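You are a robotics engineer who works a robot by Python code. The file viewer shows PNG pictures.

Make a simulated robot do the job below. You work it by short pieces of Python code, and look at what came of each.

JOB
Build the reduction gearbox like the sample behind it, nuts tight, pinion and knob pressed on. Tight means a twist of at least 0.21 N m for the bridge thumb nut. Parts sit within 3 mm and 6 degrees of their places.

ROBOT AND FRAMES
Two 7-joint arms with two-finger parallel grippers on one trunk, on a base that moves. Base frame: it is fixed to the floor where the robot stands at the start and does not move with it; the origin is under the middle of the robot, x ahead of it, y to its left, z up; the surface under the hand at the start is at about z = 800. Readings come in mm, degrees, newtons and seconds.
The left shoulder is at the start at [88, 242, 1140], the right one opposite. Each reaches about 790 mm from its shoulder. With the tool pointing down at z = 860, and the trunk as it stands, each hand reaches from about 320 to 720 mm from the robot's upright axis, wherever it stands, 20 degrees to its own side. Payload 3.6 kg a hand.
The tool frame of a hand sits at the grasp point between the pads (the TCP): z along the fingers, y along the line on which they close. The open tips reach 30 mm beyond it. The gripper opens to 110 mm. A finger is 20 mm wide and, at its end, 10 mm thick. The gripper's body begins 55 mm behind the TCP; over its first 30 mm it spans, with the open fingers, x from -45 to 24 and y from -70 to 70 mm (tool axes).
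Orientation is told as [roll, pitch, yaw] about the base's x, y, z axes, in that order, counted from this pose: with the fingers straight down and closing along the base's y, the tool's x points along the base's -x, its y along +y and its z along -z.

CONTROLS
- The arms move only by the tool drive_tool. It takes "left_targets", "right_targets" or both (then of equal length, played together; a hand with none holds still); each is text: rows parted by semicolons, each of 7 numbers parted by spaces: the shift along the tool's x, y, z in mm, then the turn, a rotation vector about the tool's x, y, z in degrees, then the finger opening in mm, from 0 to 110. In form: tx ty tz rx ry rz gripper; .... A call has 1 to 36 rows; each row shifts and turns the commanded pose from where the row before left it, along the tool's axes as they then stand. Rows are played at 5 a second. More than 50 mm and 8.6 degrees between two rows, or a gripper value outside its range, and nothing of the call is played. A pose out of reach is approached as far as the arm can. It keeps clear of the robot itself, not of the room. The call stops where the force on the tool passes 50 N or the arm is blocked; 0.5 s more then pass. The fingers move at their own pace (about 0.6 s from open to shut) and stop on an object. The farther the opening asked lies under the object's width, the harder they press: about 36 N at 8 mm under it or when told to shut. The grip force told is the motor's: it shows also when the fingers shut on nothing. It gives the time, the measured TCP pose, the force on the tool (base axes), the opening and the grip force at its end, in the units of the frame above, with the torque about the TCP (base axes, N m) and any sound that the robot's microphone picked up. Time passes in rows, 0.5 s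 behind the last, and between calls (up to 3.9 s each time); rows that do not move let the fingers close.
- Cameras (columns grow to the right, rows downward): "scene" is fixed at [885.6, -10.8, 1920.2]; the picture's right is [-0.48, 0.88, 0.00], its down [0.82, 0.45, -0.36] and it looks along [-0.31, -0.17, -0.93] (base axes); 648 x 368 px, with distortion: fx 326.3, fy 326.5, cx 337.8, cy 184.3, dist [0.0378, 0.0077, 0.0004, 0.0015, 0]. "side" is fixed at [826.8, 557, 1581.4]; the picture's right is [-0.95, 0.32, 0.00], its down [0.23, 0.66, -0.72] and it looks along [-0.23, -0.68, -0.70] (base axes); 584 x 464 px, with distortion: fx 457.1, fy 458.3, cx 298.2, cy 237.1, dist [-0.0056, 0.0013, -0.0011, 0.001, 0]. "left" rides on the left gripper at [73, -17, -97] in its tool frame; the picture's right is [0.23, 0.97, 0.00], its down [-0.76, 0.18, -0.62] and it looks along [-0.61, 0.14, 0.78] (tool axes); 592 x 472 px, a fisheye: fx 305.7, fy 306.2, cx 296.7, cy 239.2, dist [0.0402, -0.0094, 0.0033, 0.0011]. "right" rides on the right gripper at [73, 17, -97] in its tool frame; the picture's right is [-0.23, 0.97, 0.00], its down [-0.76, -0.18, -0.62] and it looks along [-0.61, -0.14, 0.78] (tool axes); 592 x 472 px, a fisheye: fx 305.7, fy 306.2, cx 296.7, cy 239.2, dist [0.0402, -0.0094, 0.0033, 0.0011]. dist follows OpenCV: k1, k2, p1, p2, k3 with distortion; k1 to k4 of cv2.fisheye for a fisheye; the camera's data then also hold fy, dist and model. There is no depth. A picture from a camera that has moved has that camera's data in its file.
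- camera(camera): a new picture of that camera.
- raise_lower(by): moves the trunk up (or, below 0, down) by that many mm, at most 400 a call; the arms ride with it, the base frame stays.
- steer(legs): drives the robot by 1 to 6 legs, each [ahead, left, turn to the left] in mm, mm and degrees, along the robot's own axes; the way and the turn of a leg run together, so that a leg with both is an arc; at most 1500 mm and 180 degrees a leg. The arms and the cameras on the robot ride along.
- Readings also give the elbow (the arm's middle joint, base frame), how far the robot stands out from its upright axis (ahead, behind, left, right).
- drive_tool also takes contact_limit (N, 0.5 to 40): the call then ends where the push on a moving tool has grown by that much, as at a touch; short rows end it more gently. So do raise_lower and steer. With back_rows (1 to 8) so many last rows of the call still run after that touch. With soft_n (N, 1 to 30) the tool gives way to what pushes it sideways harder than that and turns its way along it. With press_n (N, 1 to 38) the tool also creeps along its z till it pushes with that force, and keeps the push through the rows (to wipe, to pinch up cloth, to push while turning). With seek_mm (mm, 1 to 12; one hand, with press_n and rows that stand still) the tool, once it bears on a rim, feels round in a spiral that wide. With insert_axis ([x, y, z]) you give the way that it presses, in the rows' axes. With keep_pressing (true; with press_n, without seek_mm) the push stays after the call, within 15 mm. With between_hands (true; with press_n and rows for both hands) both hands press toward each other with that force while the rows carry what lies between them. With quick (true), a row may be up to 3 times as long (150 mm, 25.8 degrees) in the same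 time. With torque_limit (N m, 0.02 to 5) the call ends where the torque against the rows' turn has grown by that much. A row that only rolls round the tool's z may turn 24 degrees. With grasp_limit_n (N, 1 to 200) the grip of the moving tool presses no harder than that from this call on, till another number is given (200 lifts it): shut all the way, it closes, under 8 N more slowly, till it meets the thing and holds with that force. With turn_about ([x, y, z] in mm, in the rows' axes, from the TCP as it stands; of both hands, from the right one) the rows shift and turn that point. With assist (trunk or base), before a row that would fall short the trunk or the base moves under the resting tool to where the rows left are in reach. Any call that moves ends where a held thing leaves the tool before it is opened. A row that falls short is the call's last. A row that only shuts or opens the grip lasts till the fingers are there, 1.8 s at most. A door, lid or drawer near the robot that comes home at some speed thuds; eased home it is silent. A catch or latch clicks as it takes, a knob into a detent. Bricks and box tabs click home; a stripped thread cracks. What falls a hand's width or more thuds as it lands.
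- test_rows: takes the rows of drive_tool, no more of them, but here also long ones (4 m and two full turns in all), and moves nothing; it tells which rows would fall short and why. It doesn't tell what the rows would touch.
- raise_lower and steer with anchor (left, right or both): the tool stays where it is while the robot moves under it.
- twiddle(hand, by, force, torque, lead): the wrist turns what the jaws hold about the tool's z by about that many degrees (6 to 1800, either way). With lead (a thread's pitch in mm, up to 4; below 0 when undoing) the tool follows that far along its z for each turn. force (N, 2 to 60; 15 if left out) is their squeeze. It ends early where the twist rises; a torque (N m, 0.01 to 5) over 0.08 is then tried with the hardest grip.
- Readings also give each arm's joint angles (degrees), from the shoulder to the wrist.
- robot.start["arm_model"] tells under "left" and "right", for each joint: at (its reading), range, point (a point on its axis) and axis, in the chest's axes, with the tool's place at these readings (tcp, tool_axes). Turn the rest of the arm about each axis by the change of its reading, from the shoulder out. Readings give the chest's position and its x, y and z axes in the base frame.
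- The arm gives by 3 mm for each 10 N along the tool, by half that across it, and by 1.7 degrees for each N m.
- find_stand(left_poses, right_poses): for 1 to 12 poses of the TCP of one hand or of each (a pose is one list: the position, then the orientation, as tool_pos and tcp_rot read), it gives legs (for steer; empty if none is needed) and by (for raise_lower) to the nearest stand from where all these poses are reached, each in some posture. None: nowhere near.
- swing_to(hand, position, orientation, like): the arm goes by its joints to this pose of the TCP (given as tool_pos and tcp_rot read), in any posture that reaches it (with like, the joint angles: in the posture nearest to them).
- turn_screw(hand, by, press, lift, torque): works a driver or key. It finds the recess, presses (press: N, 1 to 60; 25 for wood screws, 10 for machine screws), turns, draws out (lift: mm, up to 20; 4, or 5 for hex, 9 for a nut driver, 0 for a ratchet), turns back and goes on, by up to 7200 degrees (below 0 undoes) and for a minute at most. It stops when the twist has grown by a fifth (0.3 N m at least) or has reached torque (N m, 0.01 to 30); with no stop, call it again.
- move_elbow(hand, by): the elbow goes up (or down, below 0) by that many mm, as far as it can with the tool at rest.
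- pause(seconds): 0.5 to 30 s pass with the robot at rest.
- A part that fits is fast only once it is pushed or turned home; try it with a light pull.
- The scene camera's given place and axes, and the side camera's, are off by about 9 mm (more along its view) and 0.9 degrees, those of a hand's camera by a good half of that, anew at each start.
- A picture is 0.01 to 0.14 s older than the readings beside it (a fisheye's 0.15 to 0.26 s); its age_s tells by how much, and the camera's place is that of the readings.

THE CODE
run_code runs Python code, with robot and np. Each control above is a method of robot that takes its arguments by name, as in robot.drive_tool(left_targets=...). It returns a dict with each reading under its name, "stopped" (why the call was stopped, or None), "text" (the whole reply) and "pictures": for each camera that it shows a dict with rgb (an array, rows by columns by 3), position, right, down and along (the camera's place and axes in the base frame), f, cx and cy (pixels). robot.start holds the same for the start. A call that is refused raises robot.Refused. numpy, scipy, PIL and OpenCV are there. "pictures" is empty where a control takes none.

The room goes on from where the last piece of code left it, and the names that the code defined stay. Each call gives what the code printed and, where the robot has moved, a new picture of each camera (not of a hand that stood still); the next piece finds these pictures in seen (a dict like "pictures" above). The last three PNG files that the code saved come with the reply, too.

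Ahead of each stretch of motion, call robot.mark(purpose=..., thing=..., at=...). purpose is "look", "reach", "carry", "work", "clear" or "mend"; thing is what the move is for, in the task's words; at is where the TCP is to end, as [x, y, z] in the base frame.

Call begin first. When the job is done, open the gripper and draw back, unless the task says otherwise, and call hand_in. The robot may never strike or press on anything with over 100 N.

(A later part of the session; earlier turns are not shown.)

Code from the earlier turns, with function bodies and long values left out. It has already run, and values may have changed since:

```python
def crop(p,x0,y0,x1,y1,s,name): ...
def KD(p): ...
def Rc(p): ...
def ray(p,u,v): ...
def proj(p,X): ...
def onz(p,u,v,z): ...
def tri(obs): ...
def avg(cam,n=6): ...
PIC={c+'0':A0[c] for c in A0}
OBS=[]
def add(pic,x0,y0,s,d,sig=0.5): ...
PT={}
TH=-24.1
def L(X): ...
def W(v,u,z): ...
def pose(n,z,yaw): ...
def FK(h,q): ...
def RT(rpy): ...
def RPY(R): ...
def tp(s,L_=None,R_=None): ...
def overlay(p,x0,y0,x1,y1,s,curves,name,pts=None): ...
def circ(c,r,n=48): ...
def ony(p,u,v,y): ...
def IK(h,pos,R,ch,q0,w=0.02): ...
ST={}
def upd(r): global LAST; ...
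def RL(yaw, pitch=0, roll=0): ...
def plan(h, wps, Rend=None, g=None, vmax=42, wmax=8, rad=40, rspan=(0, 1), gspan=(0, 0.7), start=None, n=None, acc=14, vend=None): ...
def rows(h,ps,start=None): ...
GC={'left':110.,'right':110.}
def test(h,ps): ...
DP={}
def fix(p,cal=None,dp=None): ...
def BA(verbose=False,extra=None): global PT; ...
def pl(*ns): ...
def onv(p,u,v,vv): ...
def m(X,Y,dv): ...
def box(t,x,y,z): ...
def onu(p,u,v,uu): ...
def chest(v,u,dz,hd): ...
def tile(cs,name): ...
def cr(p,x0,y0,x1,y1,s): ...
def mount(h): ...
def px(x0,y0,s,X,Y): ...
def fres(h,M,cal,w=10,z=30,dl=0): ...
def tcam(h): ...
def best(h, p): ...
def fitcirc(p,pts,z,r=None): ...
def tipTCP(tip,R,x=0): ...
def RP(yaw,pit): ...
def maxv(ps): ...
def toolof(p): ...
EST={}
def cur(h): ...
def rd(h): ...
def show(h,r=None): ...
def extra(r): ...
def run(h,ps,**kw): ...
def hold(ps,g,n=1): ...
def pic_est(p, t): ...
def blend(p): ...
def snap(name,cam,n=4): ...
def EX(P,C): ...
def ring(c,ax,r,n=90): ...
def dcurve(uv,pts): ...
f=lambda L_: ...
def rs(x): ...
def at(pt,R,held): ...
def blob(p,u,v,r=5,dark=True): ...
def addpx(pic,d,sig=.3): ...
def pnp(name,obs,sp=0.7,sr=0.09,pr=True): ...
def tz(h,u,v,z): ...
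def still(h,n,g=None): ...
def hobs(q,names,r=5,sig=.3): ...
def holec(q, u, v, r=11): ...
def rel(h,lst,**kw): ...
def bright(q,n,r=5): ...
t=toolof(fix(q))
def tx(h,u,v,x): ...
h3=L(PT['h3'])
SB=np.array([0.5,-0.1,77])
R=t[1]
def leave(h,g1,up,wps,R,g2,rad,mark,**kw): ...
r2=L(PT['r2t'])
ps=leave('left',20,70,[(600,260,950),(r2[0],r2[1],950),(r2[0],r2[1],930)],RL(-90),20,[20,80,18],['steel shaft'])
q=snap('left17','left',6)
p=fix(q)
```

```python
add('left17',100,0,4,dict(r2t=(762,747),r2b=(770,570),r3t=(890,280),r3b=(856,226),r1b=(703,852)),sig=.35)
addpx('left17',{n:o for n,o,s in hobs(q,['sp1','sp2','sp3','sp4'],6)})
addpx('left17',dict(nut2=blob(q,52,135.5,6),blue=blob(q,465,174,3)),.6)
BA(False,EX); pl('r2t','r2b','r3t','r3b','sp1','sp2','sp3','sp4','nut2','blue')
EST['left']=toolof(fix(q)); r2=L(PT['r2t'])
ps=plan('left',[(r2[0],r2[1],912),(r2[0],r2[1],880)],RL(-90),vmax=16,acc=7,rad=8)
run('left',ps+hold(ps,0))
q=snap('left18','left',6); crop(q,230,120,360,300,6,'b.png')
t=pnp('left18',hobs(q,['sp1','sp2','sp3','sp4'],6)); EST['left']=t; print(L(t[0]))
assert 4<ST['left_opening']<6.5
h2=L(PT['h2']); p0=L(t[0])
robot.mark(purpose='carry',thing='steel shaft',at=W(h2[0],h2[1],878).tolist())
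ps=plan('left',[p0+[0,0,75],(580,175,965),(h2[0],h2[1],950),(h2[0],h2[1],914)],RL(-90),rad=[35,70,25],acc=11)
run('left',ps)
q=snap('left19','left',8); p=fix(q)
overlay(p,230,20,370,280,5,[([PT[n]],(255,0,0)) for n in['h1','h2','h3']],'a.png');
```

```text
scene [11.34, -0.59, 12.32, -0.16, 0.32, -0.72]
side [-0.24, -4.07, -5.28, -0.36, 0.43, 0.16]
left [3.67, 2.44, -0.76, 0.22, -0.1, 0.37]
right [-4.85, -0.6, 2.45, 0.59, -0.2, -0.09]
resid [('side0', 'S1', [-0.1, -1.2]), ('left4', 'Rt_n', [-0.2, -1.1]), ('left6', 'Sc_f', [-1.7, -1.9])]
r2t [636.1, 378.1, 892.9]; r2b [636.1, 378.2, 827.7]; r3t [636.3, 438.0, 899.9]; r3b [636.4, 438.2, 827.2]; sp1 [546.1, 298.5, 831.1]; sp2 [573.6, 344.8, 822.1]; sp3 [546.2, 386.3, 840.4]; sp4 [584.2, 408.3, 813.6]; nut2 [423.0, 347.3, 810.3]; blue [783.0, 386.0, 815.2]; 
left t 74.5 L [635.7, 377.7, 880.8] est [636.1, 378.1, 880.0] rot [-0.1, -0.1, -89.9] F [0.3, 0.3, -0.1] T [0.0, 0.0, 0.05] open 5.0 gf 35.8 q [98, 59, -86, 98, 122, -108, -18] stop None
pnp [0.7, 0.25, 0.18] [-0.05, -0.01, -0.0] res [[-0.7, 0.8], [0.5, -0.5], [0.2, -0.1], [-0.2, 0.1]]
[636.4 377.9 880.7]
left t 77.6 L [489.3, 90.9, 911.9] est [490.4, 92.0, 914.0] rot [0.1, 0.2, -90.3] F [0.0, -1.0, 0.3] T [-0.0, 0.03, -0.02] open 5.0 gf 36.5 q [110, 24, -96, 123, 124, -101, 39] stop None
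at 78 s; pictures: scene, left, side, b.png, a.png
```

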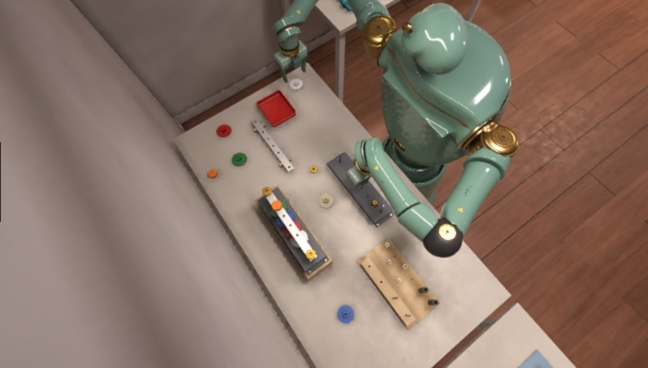

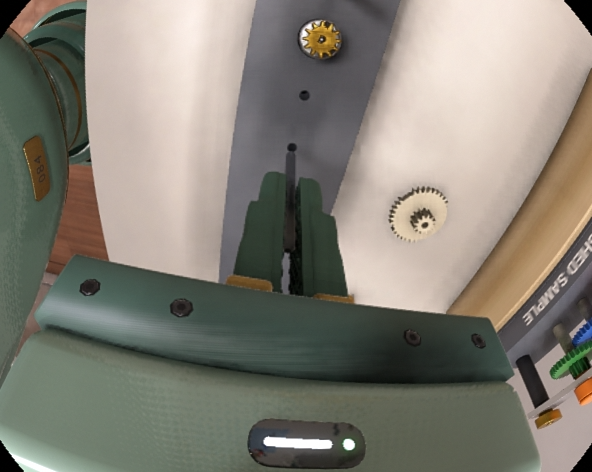

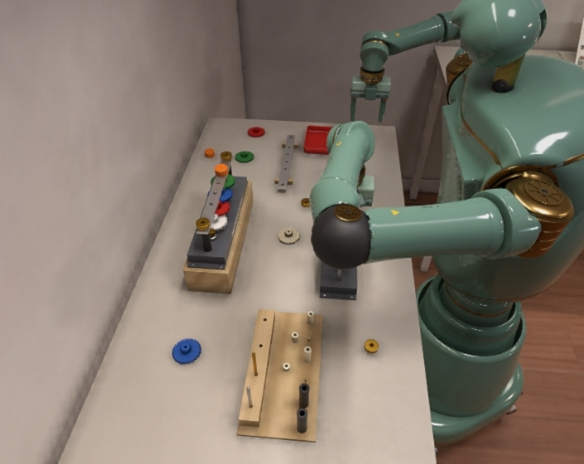

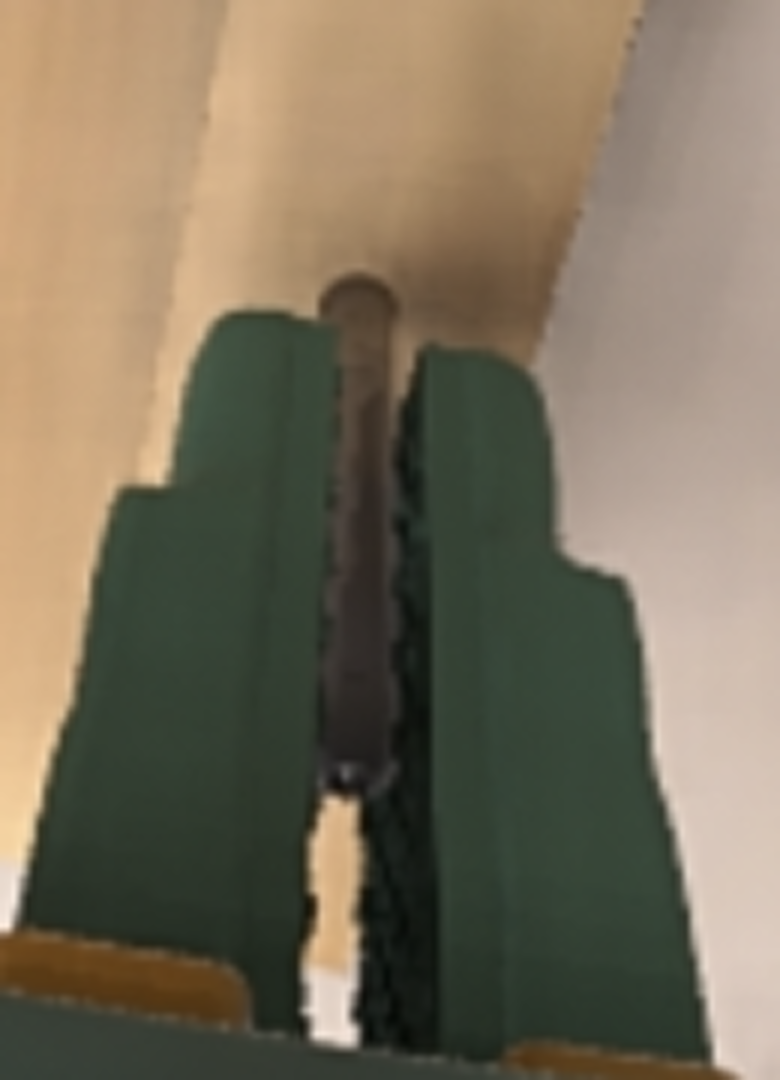

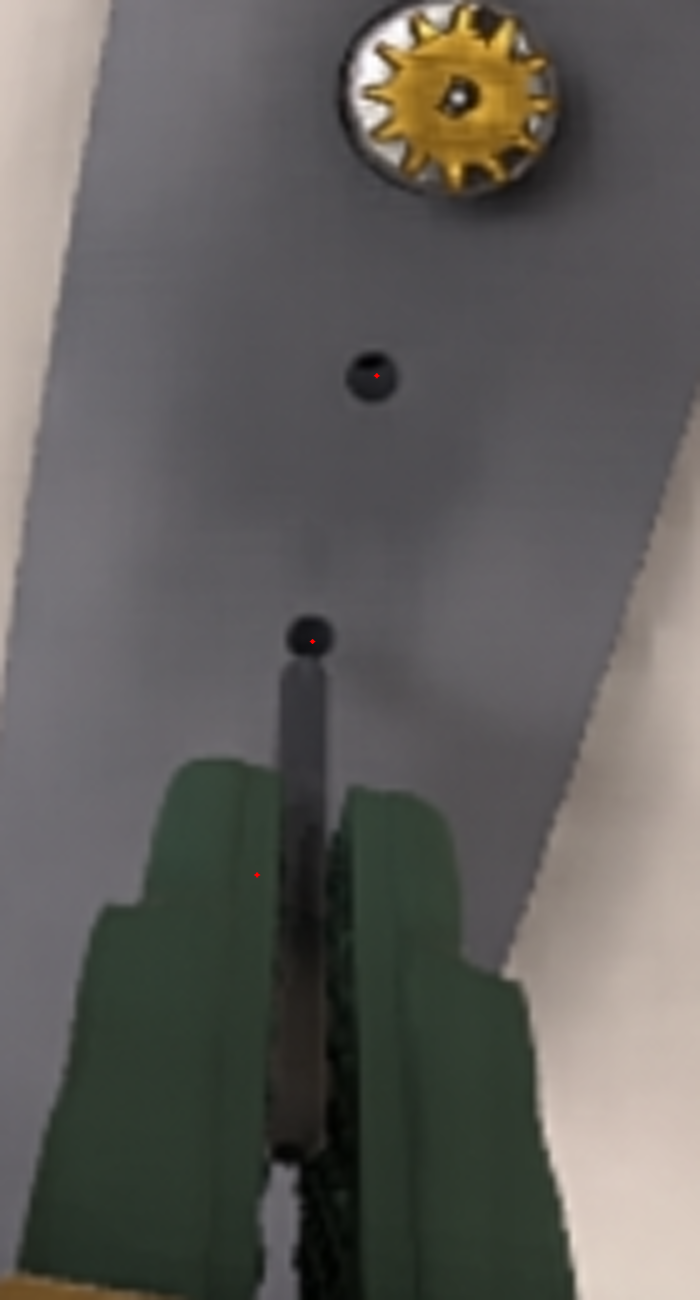

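```python
add('left19',230,20,5,dict(pin=(458,98)),sig=.3)
obs=[('h1',px(230,20,5,372,377),.3),('h2',px(230,20,5,310,637),.3),('cream',blob(q,424.5,225,4),.5),(W(490.7,164,842),px(230,20,5,458,98),.6)]
t=pnp('left19',obs); EST['left']=t; print(L(t[0]))
def shaft_in(hn,SB,t):
    h=L(PT[hn]); R=RL(-90)
    ps=plan('left',[at(h+[0,0,6],R,SB),at(h+[0,0,-27],R,SB)],R,vmax=4.5,acc=3,rad=2,rspan=(0,.15))
    run('left',ps,contact_limit=6)
    f=L(cur('left')[0]+cur('left')[1]@SB); print('foot',f); return f
f=shaft_in('h2',SB,t)
if f[2]<804.5:
    r3=L(PT['r3t'])
    ps=leave('left',20,70,[(600,290,955),(r3[0],r3[1],958),(r3[0],r3[1],938)],RL(-90),20,[20,80,18],['steel shaft'])
    robot.mark(purpose='reach',thing='brass shaft',at=W(r3[0],r3[1],880).tolist())
    run('left',ps)
    q=snap('left20','left',6); p=fix(q)
    overlay(p,100,0,400,240,4,[([PT[n]],(255,0,0)) for n in['r2b','r3t','r3b','r4t','r4b','sp2','sp3','sp4','po1','po2']],'a.png');
```

```text
pnp [-0.01, 0.9, 3.21] [-0.02, 0.05, 0.02] res [[0.1, -0.1], [-0.1, 0.2], [0.5, 0.5], [-0.2, -1.0]]
[489.4  92.5 915.5]
left t 80.2 L [489.9, 92.0, 878.7] est [489.9, 92.0, 878.7] rot [0.0, -0.2, -89.7] F [0.6, -1.1, 2.0] T [-0.07, -0.08, -0.04] open 5.0 gf 36.1 q [105, 24, -98, 123, 118, -99, 39] stop stopped in row 10 (left hand): the force on the tool changed by as much as was asked; the commanded pose now lies on the row's line, as far along as the tool got
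  >> ["stopped in row 10 (left hand): the force on the tool changed by as much as was asked; the commanded pose now lies on the row's line, as far along as the tool got"]
foot [489.8  92.2 801.7]
left t 83.7 L [638.0, 436.6, 938.8] est [636.3, 438.0, 938.0] rot [0.2, 0.0, -90.5] F [-0.2, 0.5, 0.6] T [0.0, 0.02, 0.0] open 19.4 gf 0.0 q [105, 64, -87, 92, 129, -115, -24] stop None
at 84 s; pictures: scene, left, side, a.png
```

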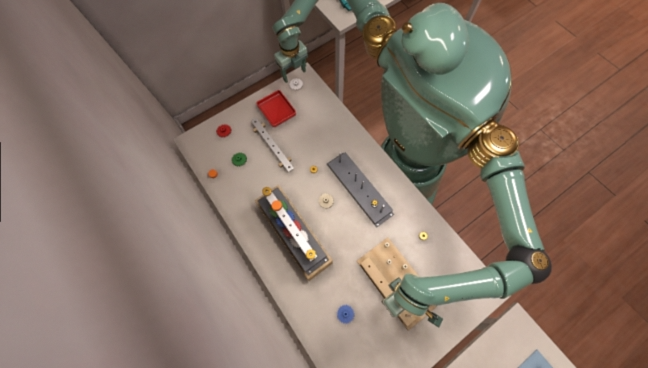

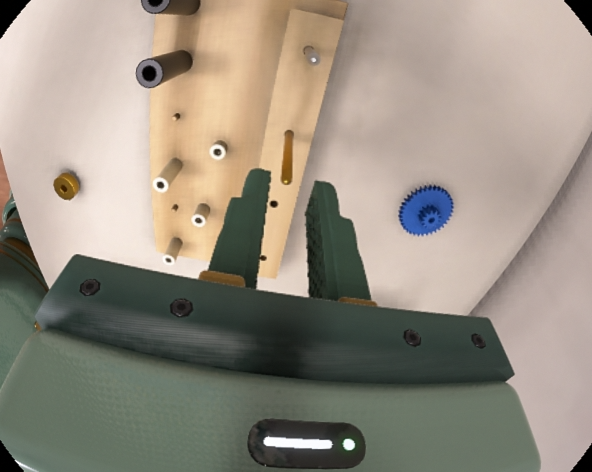

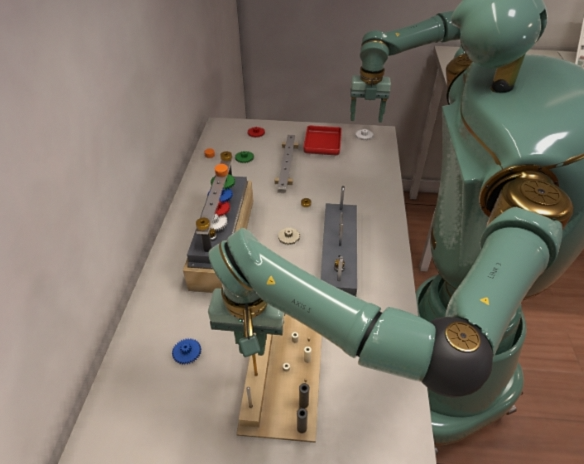

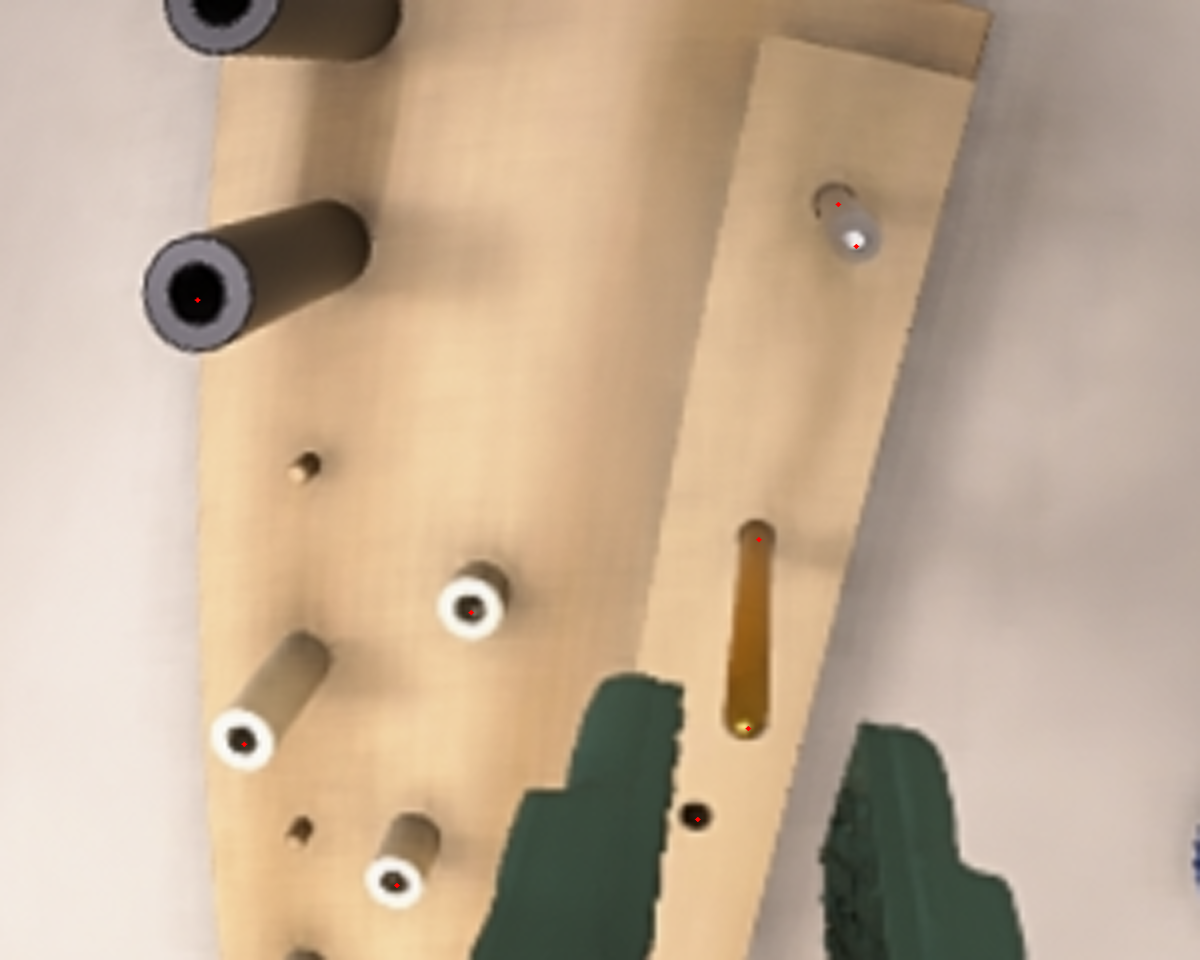

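```python
add('left20',100,0,4,dict(r3t=(745,727),r3b=(757,537),r4t=(854,239),r4b=(835,203),r2b=(695,816),po1=(197,293),po2=(222,-2)),sig=.35)
OBS.pop()
addpx('left20',{n:o for n,o,s in hobs(q,['sp2','sp3','sp4'],5)})
BA(False,EX); pl('r3t','r3b','r4t','r4b','po1','po2')
EST['left']=toolof(fix(q)); r3=(L(PT['r3t'])+L(PT['r3b']))/2
ps=plan('left',[(r3[0],r3[1],918),(r3[0],r3[1],880)],RL(-90),vmax=16,acc=7,rad=8)
run('left',ps+hold(ps,0))
q=snap('left21','left',6); crop(q,230,120,360,300,6,'b.png')
t=pnp('left21',hobs(q,['sp2','sp3','sp4'],6)+[('r4t',bright(q,'r4t',4),.5)]); EST['left']=t; print(L(t[0]))
assert 4<ST['left_opening']<6.5
h4=L(PT['h4']); p0=L(t[0])
robot.mark(purpose='carry',thing='brass shaft',at=W(h4[0],h4[1],878).tolist())
ps=plan('left',[p0+[0,0,75],(570,h4[1]+10,965),(h4[0],h4[1],955),(h4[0],h4[1],914)],RL(-90),rad=[35,60,25],acc=11)
run('left',ps)
q=snap('left22','left',8); p=fix(q)
overlay(p,230,0,370,260,5,[([PT[n]],(255,0,0)) for n in['h1','h2','h3','h4']],'a.png');
```

```text
scene [11.47, -0.67, 12.14, -0.17, 0.31, -0.72]
side [-0.02, -3.88, -5.39, -0.35, 0.42, 0.16]
left [3.65, 2.43, -0.77, 0.22, -0.09, 0.36]
right [-4.85, -0.61, 2.45, 0.59, -0.2, -0.09]
resid [('side0', 'S1', [-0.1, -1.2]), ('left4', 'Rt_n', [-0.2, -1.1]), ('left6', 'Sc_f', [-1.6, -2.0])]
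r3t [636.2, 438.1, 900.5]; r3b [636.4, 438.3, 827.3]; r4t [636.1, 498.1, 893.1]; r4b [636.6, 498.3, 827.6]; po1 [546.6, 474.6, 861.8]; po2 [546.4, 518.6, 861.3]; 
left t 85.8 L [635.4, 439.7, 878.9] est [636.3, 438.2, 880.0] rot [0.0, -0.1, -90.0] F [0.7, 0.6, -0.6] T [-0.01, -0.04, 0.02] open 4.8 gf 36.2 q [96, 64, -87, 92, 120, -106, -29] stop None
pnp [0.59, -0.58, -0.23] [0.1, 0.0, 0.02] res [[0.8, -1.3], [-0.4, 0.2], [-0.2, 0.1], [0.2, 0.3]]
[635.7 439.  878.3]
left t 89.9 L [491.1, 17.8, 912.5] est [490.3, 19.8, 914.0] rot [0.0, 0.2, -89.9] F [-0.9, 0.3, -0.2] T [0.01, 0.0, 0.0] open 4.8 gf 36.1 q [111, 10, -97, 112, 125, -98, 41] stop None
at 90 s; pictures: scene, left, side, b.png, a.png
```

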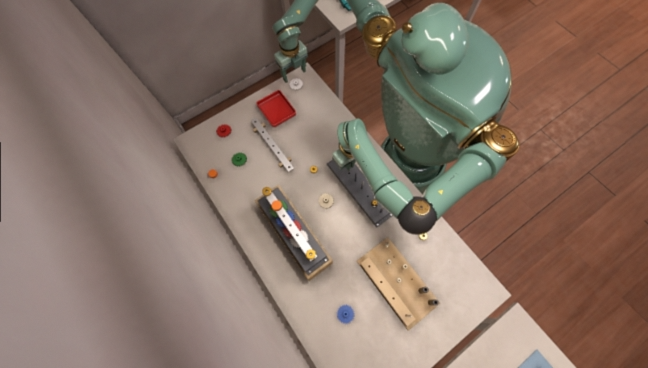

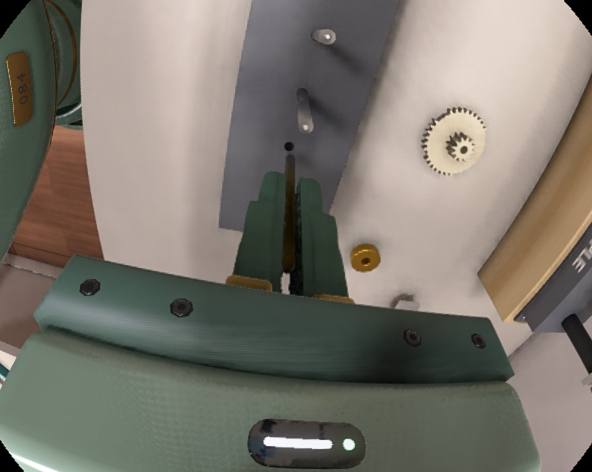

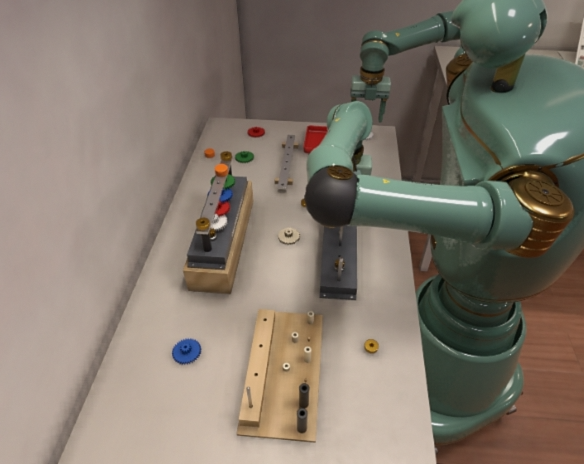

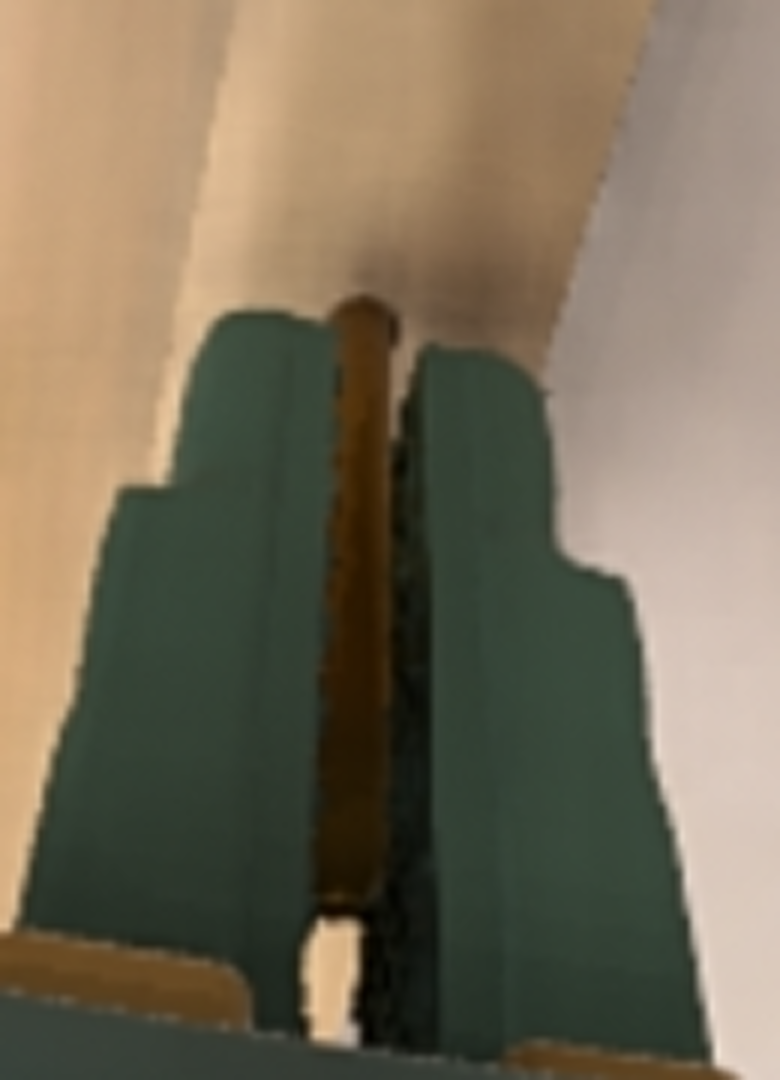

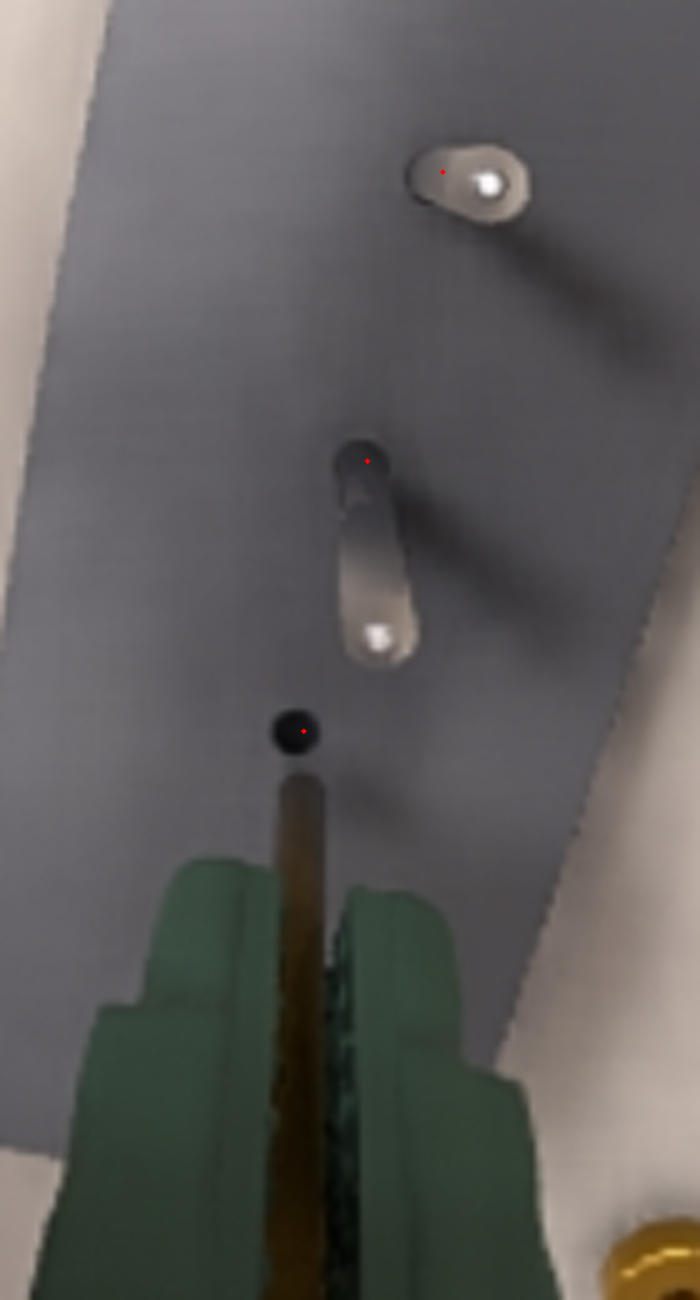

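```python
print('base',np.round(tz('left',*px(230,120,6,363,327),51.3),2).tolist(),'foot edge',np.round(tz('left',*px(230,0,5,302,772),73.3),2).tolist(),'first',np.round(tz('left',*px(230,20,5,303,657),75.4),2).tolist())
add('left22',230,0,5,dict(h4=(296,732),h3=(361,466),h2=(433,176),T2=(488,184),T3=(378,636)),sig=.3)
addpx('left22',dict(cream=blob(q,464,150,4),nut1=blob(q,366,260,5)),.4); addpx('left22',dict(cBn=(219.3,227.5)),1)
BA(False,EX); t=toolof(fix(q)); EST['left']=t; print(L(t[0]),np.round(DP['left22'],2)); pl('h4','h3','h2','h1','nut1')
p=fix(q); print('tops',L(onz(p,*px(230,0,5,488,184),891)),L(onz(p,*px(230,0,5,378,636),891)))
```

```text
base [-0.67, 0.54, 51.3] foot edge [1.88, -0.4, 73.3] first [2.98, -0.55, 75.4]
scene [11.24, -0.85, 12.03, -0.17, 0.33, -0.72]
side [0.07, -4.09, -5.67, -0.36, 0.41, 0.17]
left [3.6, 2.44, -0.85, 0.22, -0.07, 0.37]
right [-4.78, -0.56, 2.46, 0.61, -0.22, -0.11]
resid [('side0', 'S1', [-0.1, -1.2]), ('left4', 'Rt_n', [-0.2, -1.1]), ('left6', 'Sc_f', [-1.6, -1.9])]
[491.2  18.8 913.1] [0.6 0.2 0.2 0.  0.  0. ]
h4 [490.1, 19.7, 823.3]; h3 [490.1, 55.8, 823.3]; h2 [490.3, 91.8, 823.3]; h1 [490.4, 127.7, 823.3]; nut1 [581.1, -74.6, 810.0]; 
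tops [489.9  91.8 891. ] [490.5  54.8 891. ]
at 90 s; pictures: none, as the robot has not moved
```

```python
f=shaft_in('h4',np.array([-0.5,0.0,75]),t)
if f[2]<804.5:
    r4=(L(PT['r4t'])+L(PT['r4b']))/2
    ps=leave('left',20,80,[(580,230,960),(r4[0],r4[1],952),(r4[0],r4[1],930)],RL(-90),20,[18,80,18],['brass shaft'])
    robot.mark(purpose='reach',thing='steel shaft',at=W(r4[0],r4[1],880).tolist())
    run('left',ps)
    q=snap('left23','left',6); p=fix(q)
    overlay(p,100,0,400,240,4,[([PT[n]],(255,0,0)) for n in['r3b','r4t','r4b','sp3','sp4','po1','po2']],'a.png');
```

```text
left t 91.6 L [492.9, 19.0, 898.5] est [492.9, 19.0, 898.5] rot [-0.3, -0.2, -89.9] F [-0.6, 0.5, 1.3] T [0.02, 0.03, 0.01] open 4.8 gf 36.1 q [109, 10, -98, 112, 123, -97, 40] stop stopped in row 6 (left hand): the force on the tool changed by as much as was asked; the commanded pose now lies on the row's line, as far along as the tool got
  >> ["stopped in row 6 (left hand): the force on the tool changed by as much as was asked; the commanded pose now lies on the row's line, as far along as the tool got"]
foot [492.5  18.3 823.5]
at 92 s; pictures: scene, left, side
```

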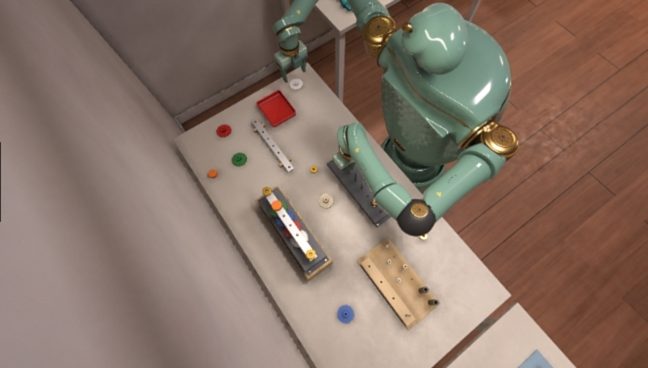

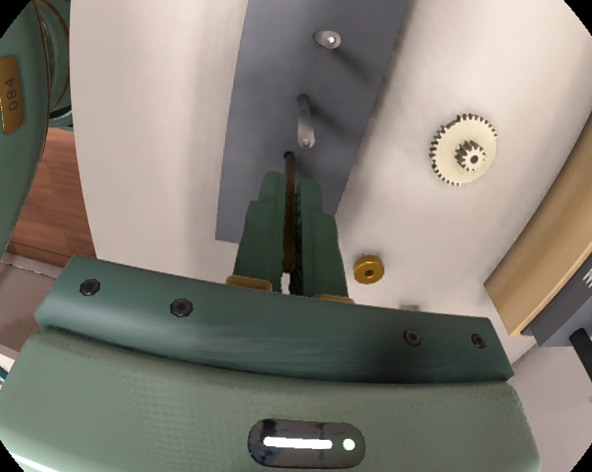

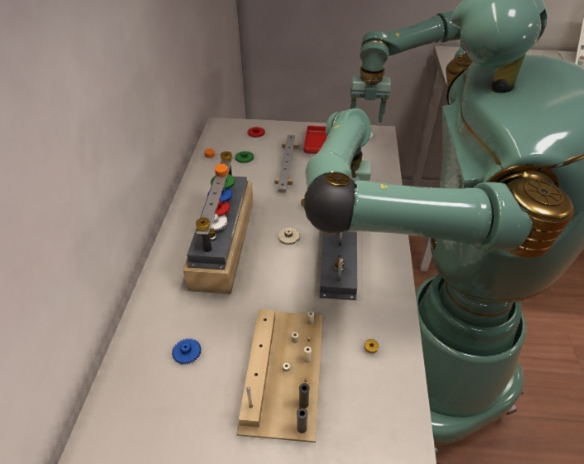

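```python
q=snap('left23','left',8)
tile([cr(q,270,135,310,185,18),cr(PIC['left22'],270,135,310,185,18)],'a.png')
obs=[('cream',blob(q,474,159.5,4),.4),('nut1',blob(q,370,273,5),.4),(W(489.9,91.8,891),blob(q,331.5,40,4,False),.4),(W(490.5,54.8,891),blob(q,307,143,4,False),.4),('cBn',(215.5,239.5),1)]
t=pnp('left23',obs); print(L(t[0]),L(t[0]+t[1]@[-.5,0,75]))
```

```text
pnp [-0.43, -0.21, 0.0] [0.09, -0.0, -0.05] res [[-0.1, -0.4], [0.2, -0.2], [0.5, -0.1], [-0.8, 0.5], [0.4, -0.7]]
[491.1  19.5 898.4] [490.7  19.  823.4]
at 92 s; pictures: a.png
```

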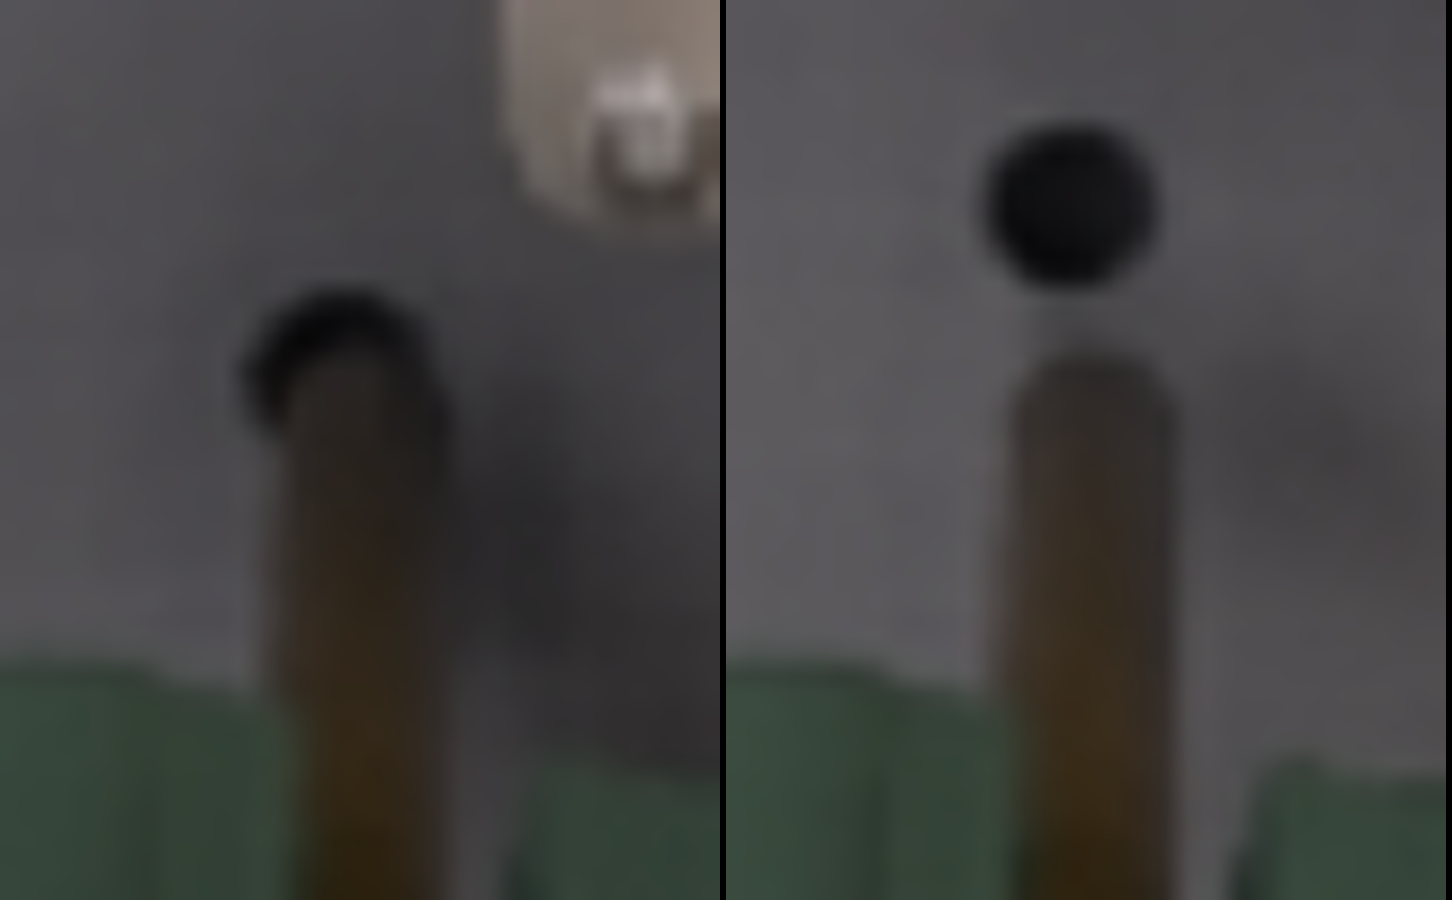

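```python
EST['left']=t; p0=L(t[0])
ps=plan('left',[p0+[-1.4,1.1,0.8],p0+[-1.4,1.1,-26]],rad=0.3,vmax=4.5,acc=2)
run('left',ps,contact_limit=6)
f=L(cur('left')[0]+cur('left')[1]@[-.5,0,75]); print(f)
if f[2]<805:
    r4=(L(PT['r4t'])+L(PT['r4b']))/2
    ps=leave('left',20,80,[(580,230,960),(r4[0],r4[1],952),(r4[0],r4[1],930)],RL(-90),20,[18,80,18],['brass shaft'])
    robot.mark(purpose='reach',thing='steel shaft',at=W(r4[0],r4[1],880).tolist())
    run('left',ps)
    q=snap('left24','left',6); p=fix(q)
    overlay(p,100,0,400,240,4,[([PT[n]],(255,0,0)) for n in['r3b','r4t','r4b','sp3','sp4','po1','po2']],'a.png');
```

```text
left t 93.8 L [490.3, 19.9, 876.4] est [490.3, 19.9, 876.4] rot [-0.1, -0.1, -89.9] F [2.1, -0.3, -0.2] T [0.0, -0.11, -0.02] open 4.8 gf 36.2 q [107, 10, -100, 112, 119, -96, 41] stop stopped in row 9 (left hand): the force on the tool changed by as much as was asked; the commanded pose now lies on the row's line, as far along as the tool got
  >> ["stopped in row 9 (left hand): the force on the tool changed by as much as was asked; the commanded pose now lies on the row's line, as far along as the tool got"]
[490.2  19.3 801.4]
left t 98.1 L [634.6, 498.8, 930.3] est [636.4, 498.3, 930.0] rot [0.0, 0.0, -90.0] F [-0.3, -0.5, 0.3] T [0.03, 0.0, -0.02] open 20.0 gf 0.1 q [103, 68, -86, 85, 128, -115, -35] stop None
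at 98 s; pictures: scene, left, side, a.png
```

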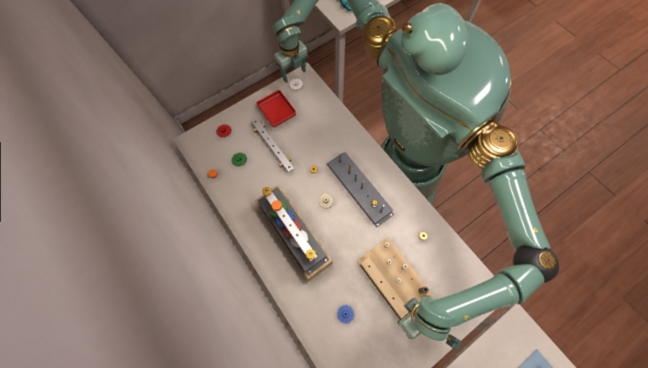

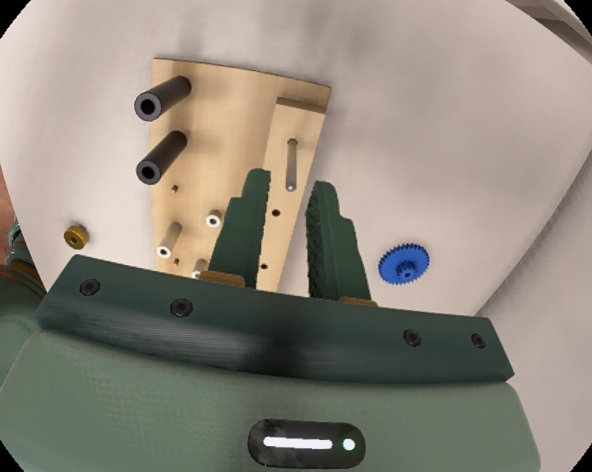

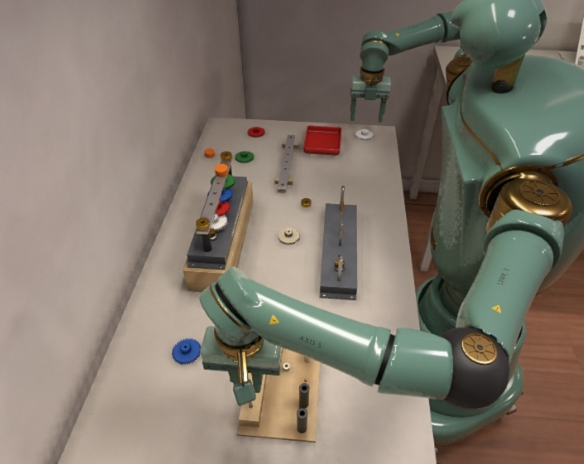

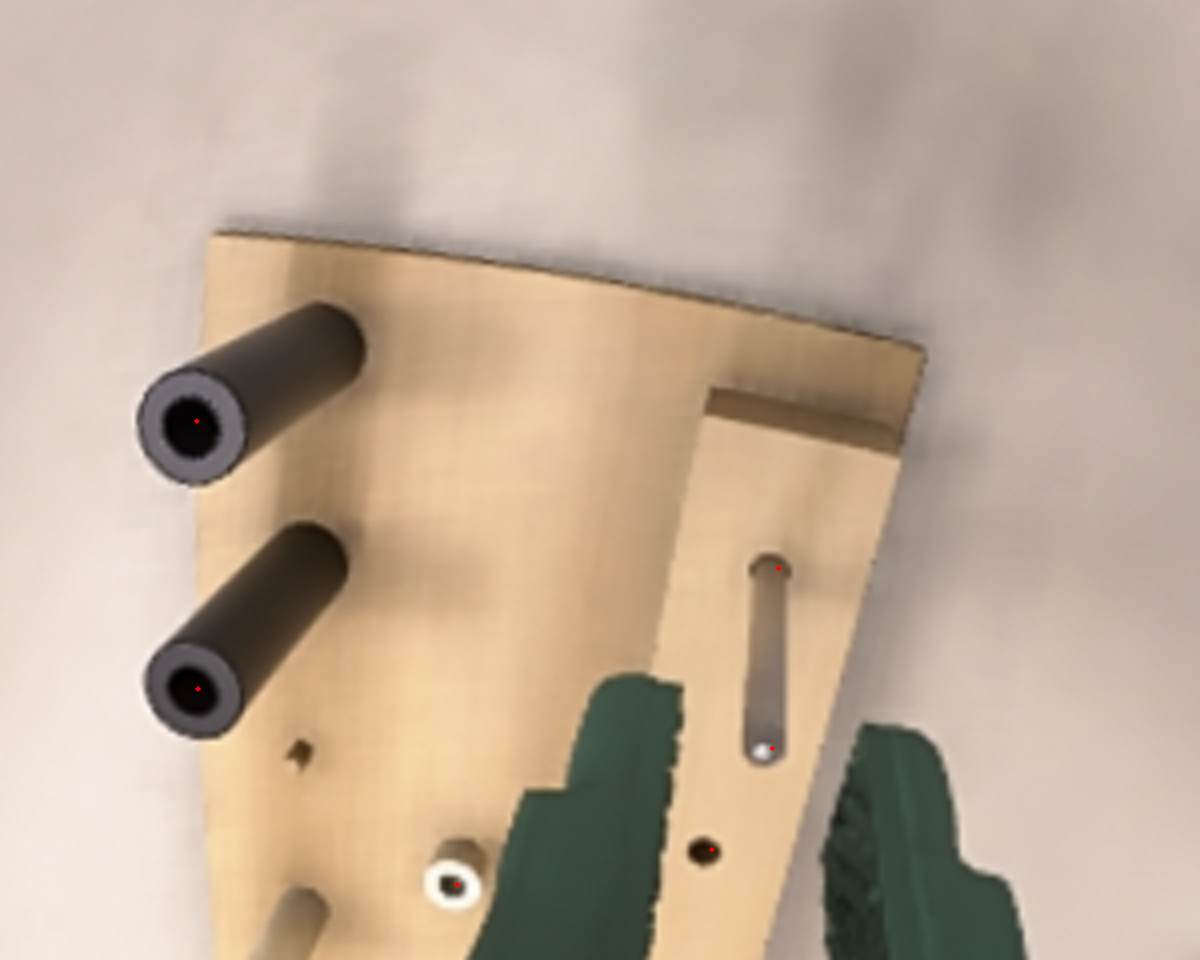

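```python
add('left24',100,0,4,dict(r4t=(762,751),r4b=(770,572),r3b=(704,851),po1=(193,690),po2=(192,427),sp4=(452,885)),sig=.35)
addpx('left24',{n:o for n,o,s in hobs(q,['sp3'],4)})
BA(False,EX); pl('r4t','r4b','po1','po2')
EST['left']=toolof(fix(q)); r4=(L(PT['r4t'])+L(PT['r4b']))/2
ps=plan('left',[(r4[0],r4[1],912),(r4[0],r4[1],880)],RL(-90),vmax=16,acc=7,rad=8)
run('left',ps+hold(ps,0))
q=snap('left25','left',6); crop(q,230,120,360,300,6,'b.png')
t=pnp('left25',hobs(q,['po1','po2'],12)); EST['left']=t; print(L(t[0]))
assert 4<ST['left_opening']<6.5
h1=L(PT['h1']); p0=L(t[0])
robot.mark(purpose='carry',thing='steel shaft',at=W(h1[0],h1[1],878).tolist())
ps=plan('left',[p0+[0,0,80],(570,h1[1]+15,965),(h1[0],h1[1],955),(h1[0],h1[1],914)],RL(-90),rad=[35,55,25],acc=11)
run('left',ps)
q=snap('left26','left',8); p=fix(q)
overlay(p,230,0,370,260,5,[([PT[n]],(255,0,0)) for n in['h1','hm','sAt']],'a.png');
```

```text
scene [11.71, -0.69, 12.49, -0.16, 0.3, -0.73]
side [0.22, -4.02, -5.05, -0.36, 0.41, 0.16]
left [3.58, 2.42, -0.86, 0.21, -0.06, 0.35]
right [-4.8, -0.57, 2.46, 0.61, -0.21, -0.11]
resid [('side0', 'S1', [-0.1, -1.2]), ('left4', 'Rt_n', [-0.2, -1.1]), ('left6', 'Sc_f', [-1.6, -2.0])]
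r4t [635.8, 498.0, 893.2]; r4b [636.3, 498.1, 828.1]; po1 [546.4, 474.4, 861.7]; po2 [546.4, 518.1, 861.3]; 
left t 100.1 L [636.6, 496.9, 879.8] est [636.1, 498.0, 880.0] rot [-0.1, 0.1, -90.0] F [-1.5, 0.3, 1.4] T [-0.02, 0.04, -0.02] open 4.8 gf 35.6 q [96, 67, -86, 84, 121, -106, -40] stop None
pnp [0.37, 0.13, 0.39] [-0.05, -0.03, 0.03] res [[-0.6, 0.3], [0.5, -0.2]]
[636.8 497.9 880.6]
left t 103.9 L [489.5, 128.9, 913.8] est [490.4, 127.7, 914.0] rot [0.0, 0.1, -90.0] F [-0.2, 0.1, -0.4] T [-0.0, -0.04, 0.01] open 4.8 gf 35.8 q [110, 32, -97, 127, 124, -101, 36] stop None
at 104 s; pictures: scene, left, side, b.png, a.png
```

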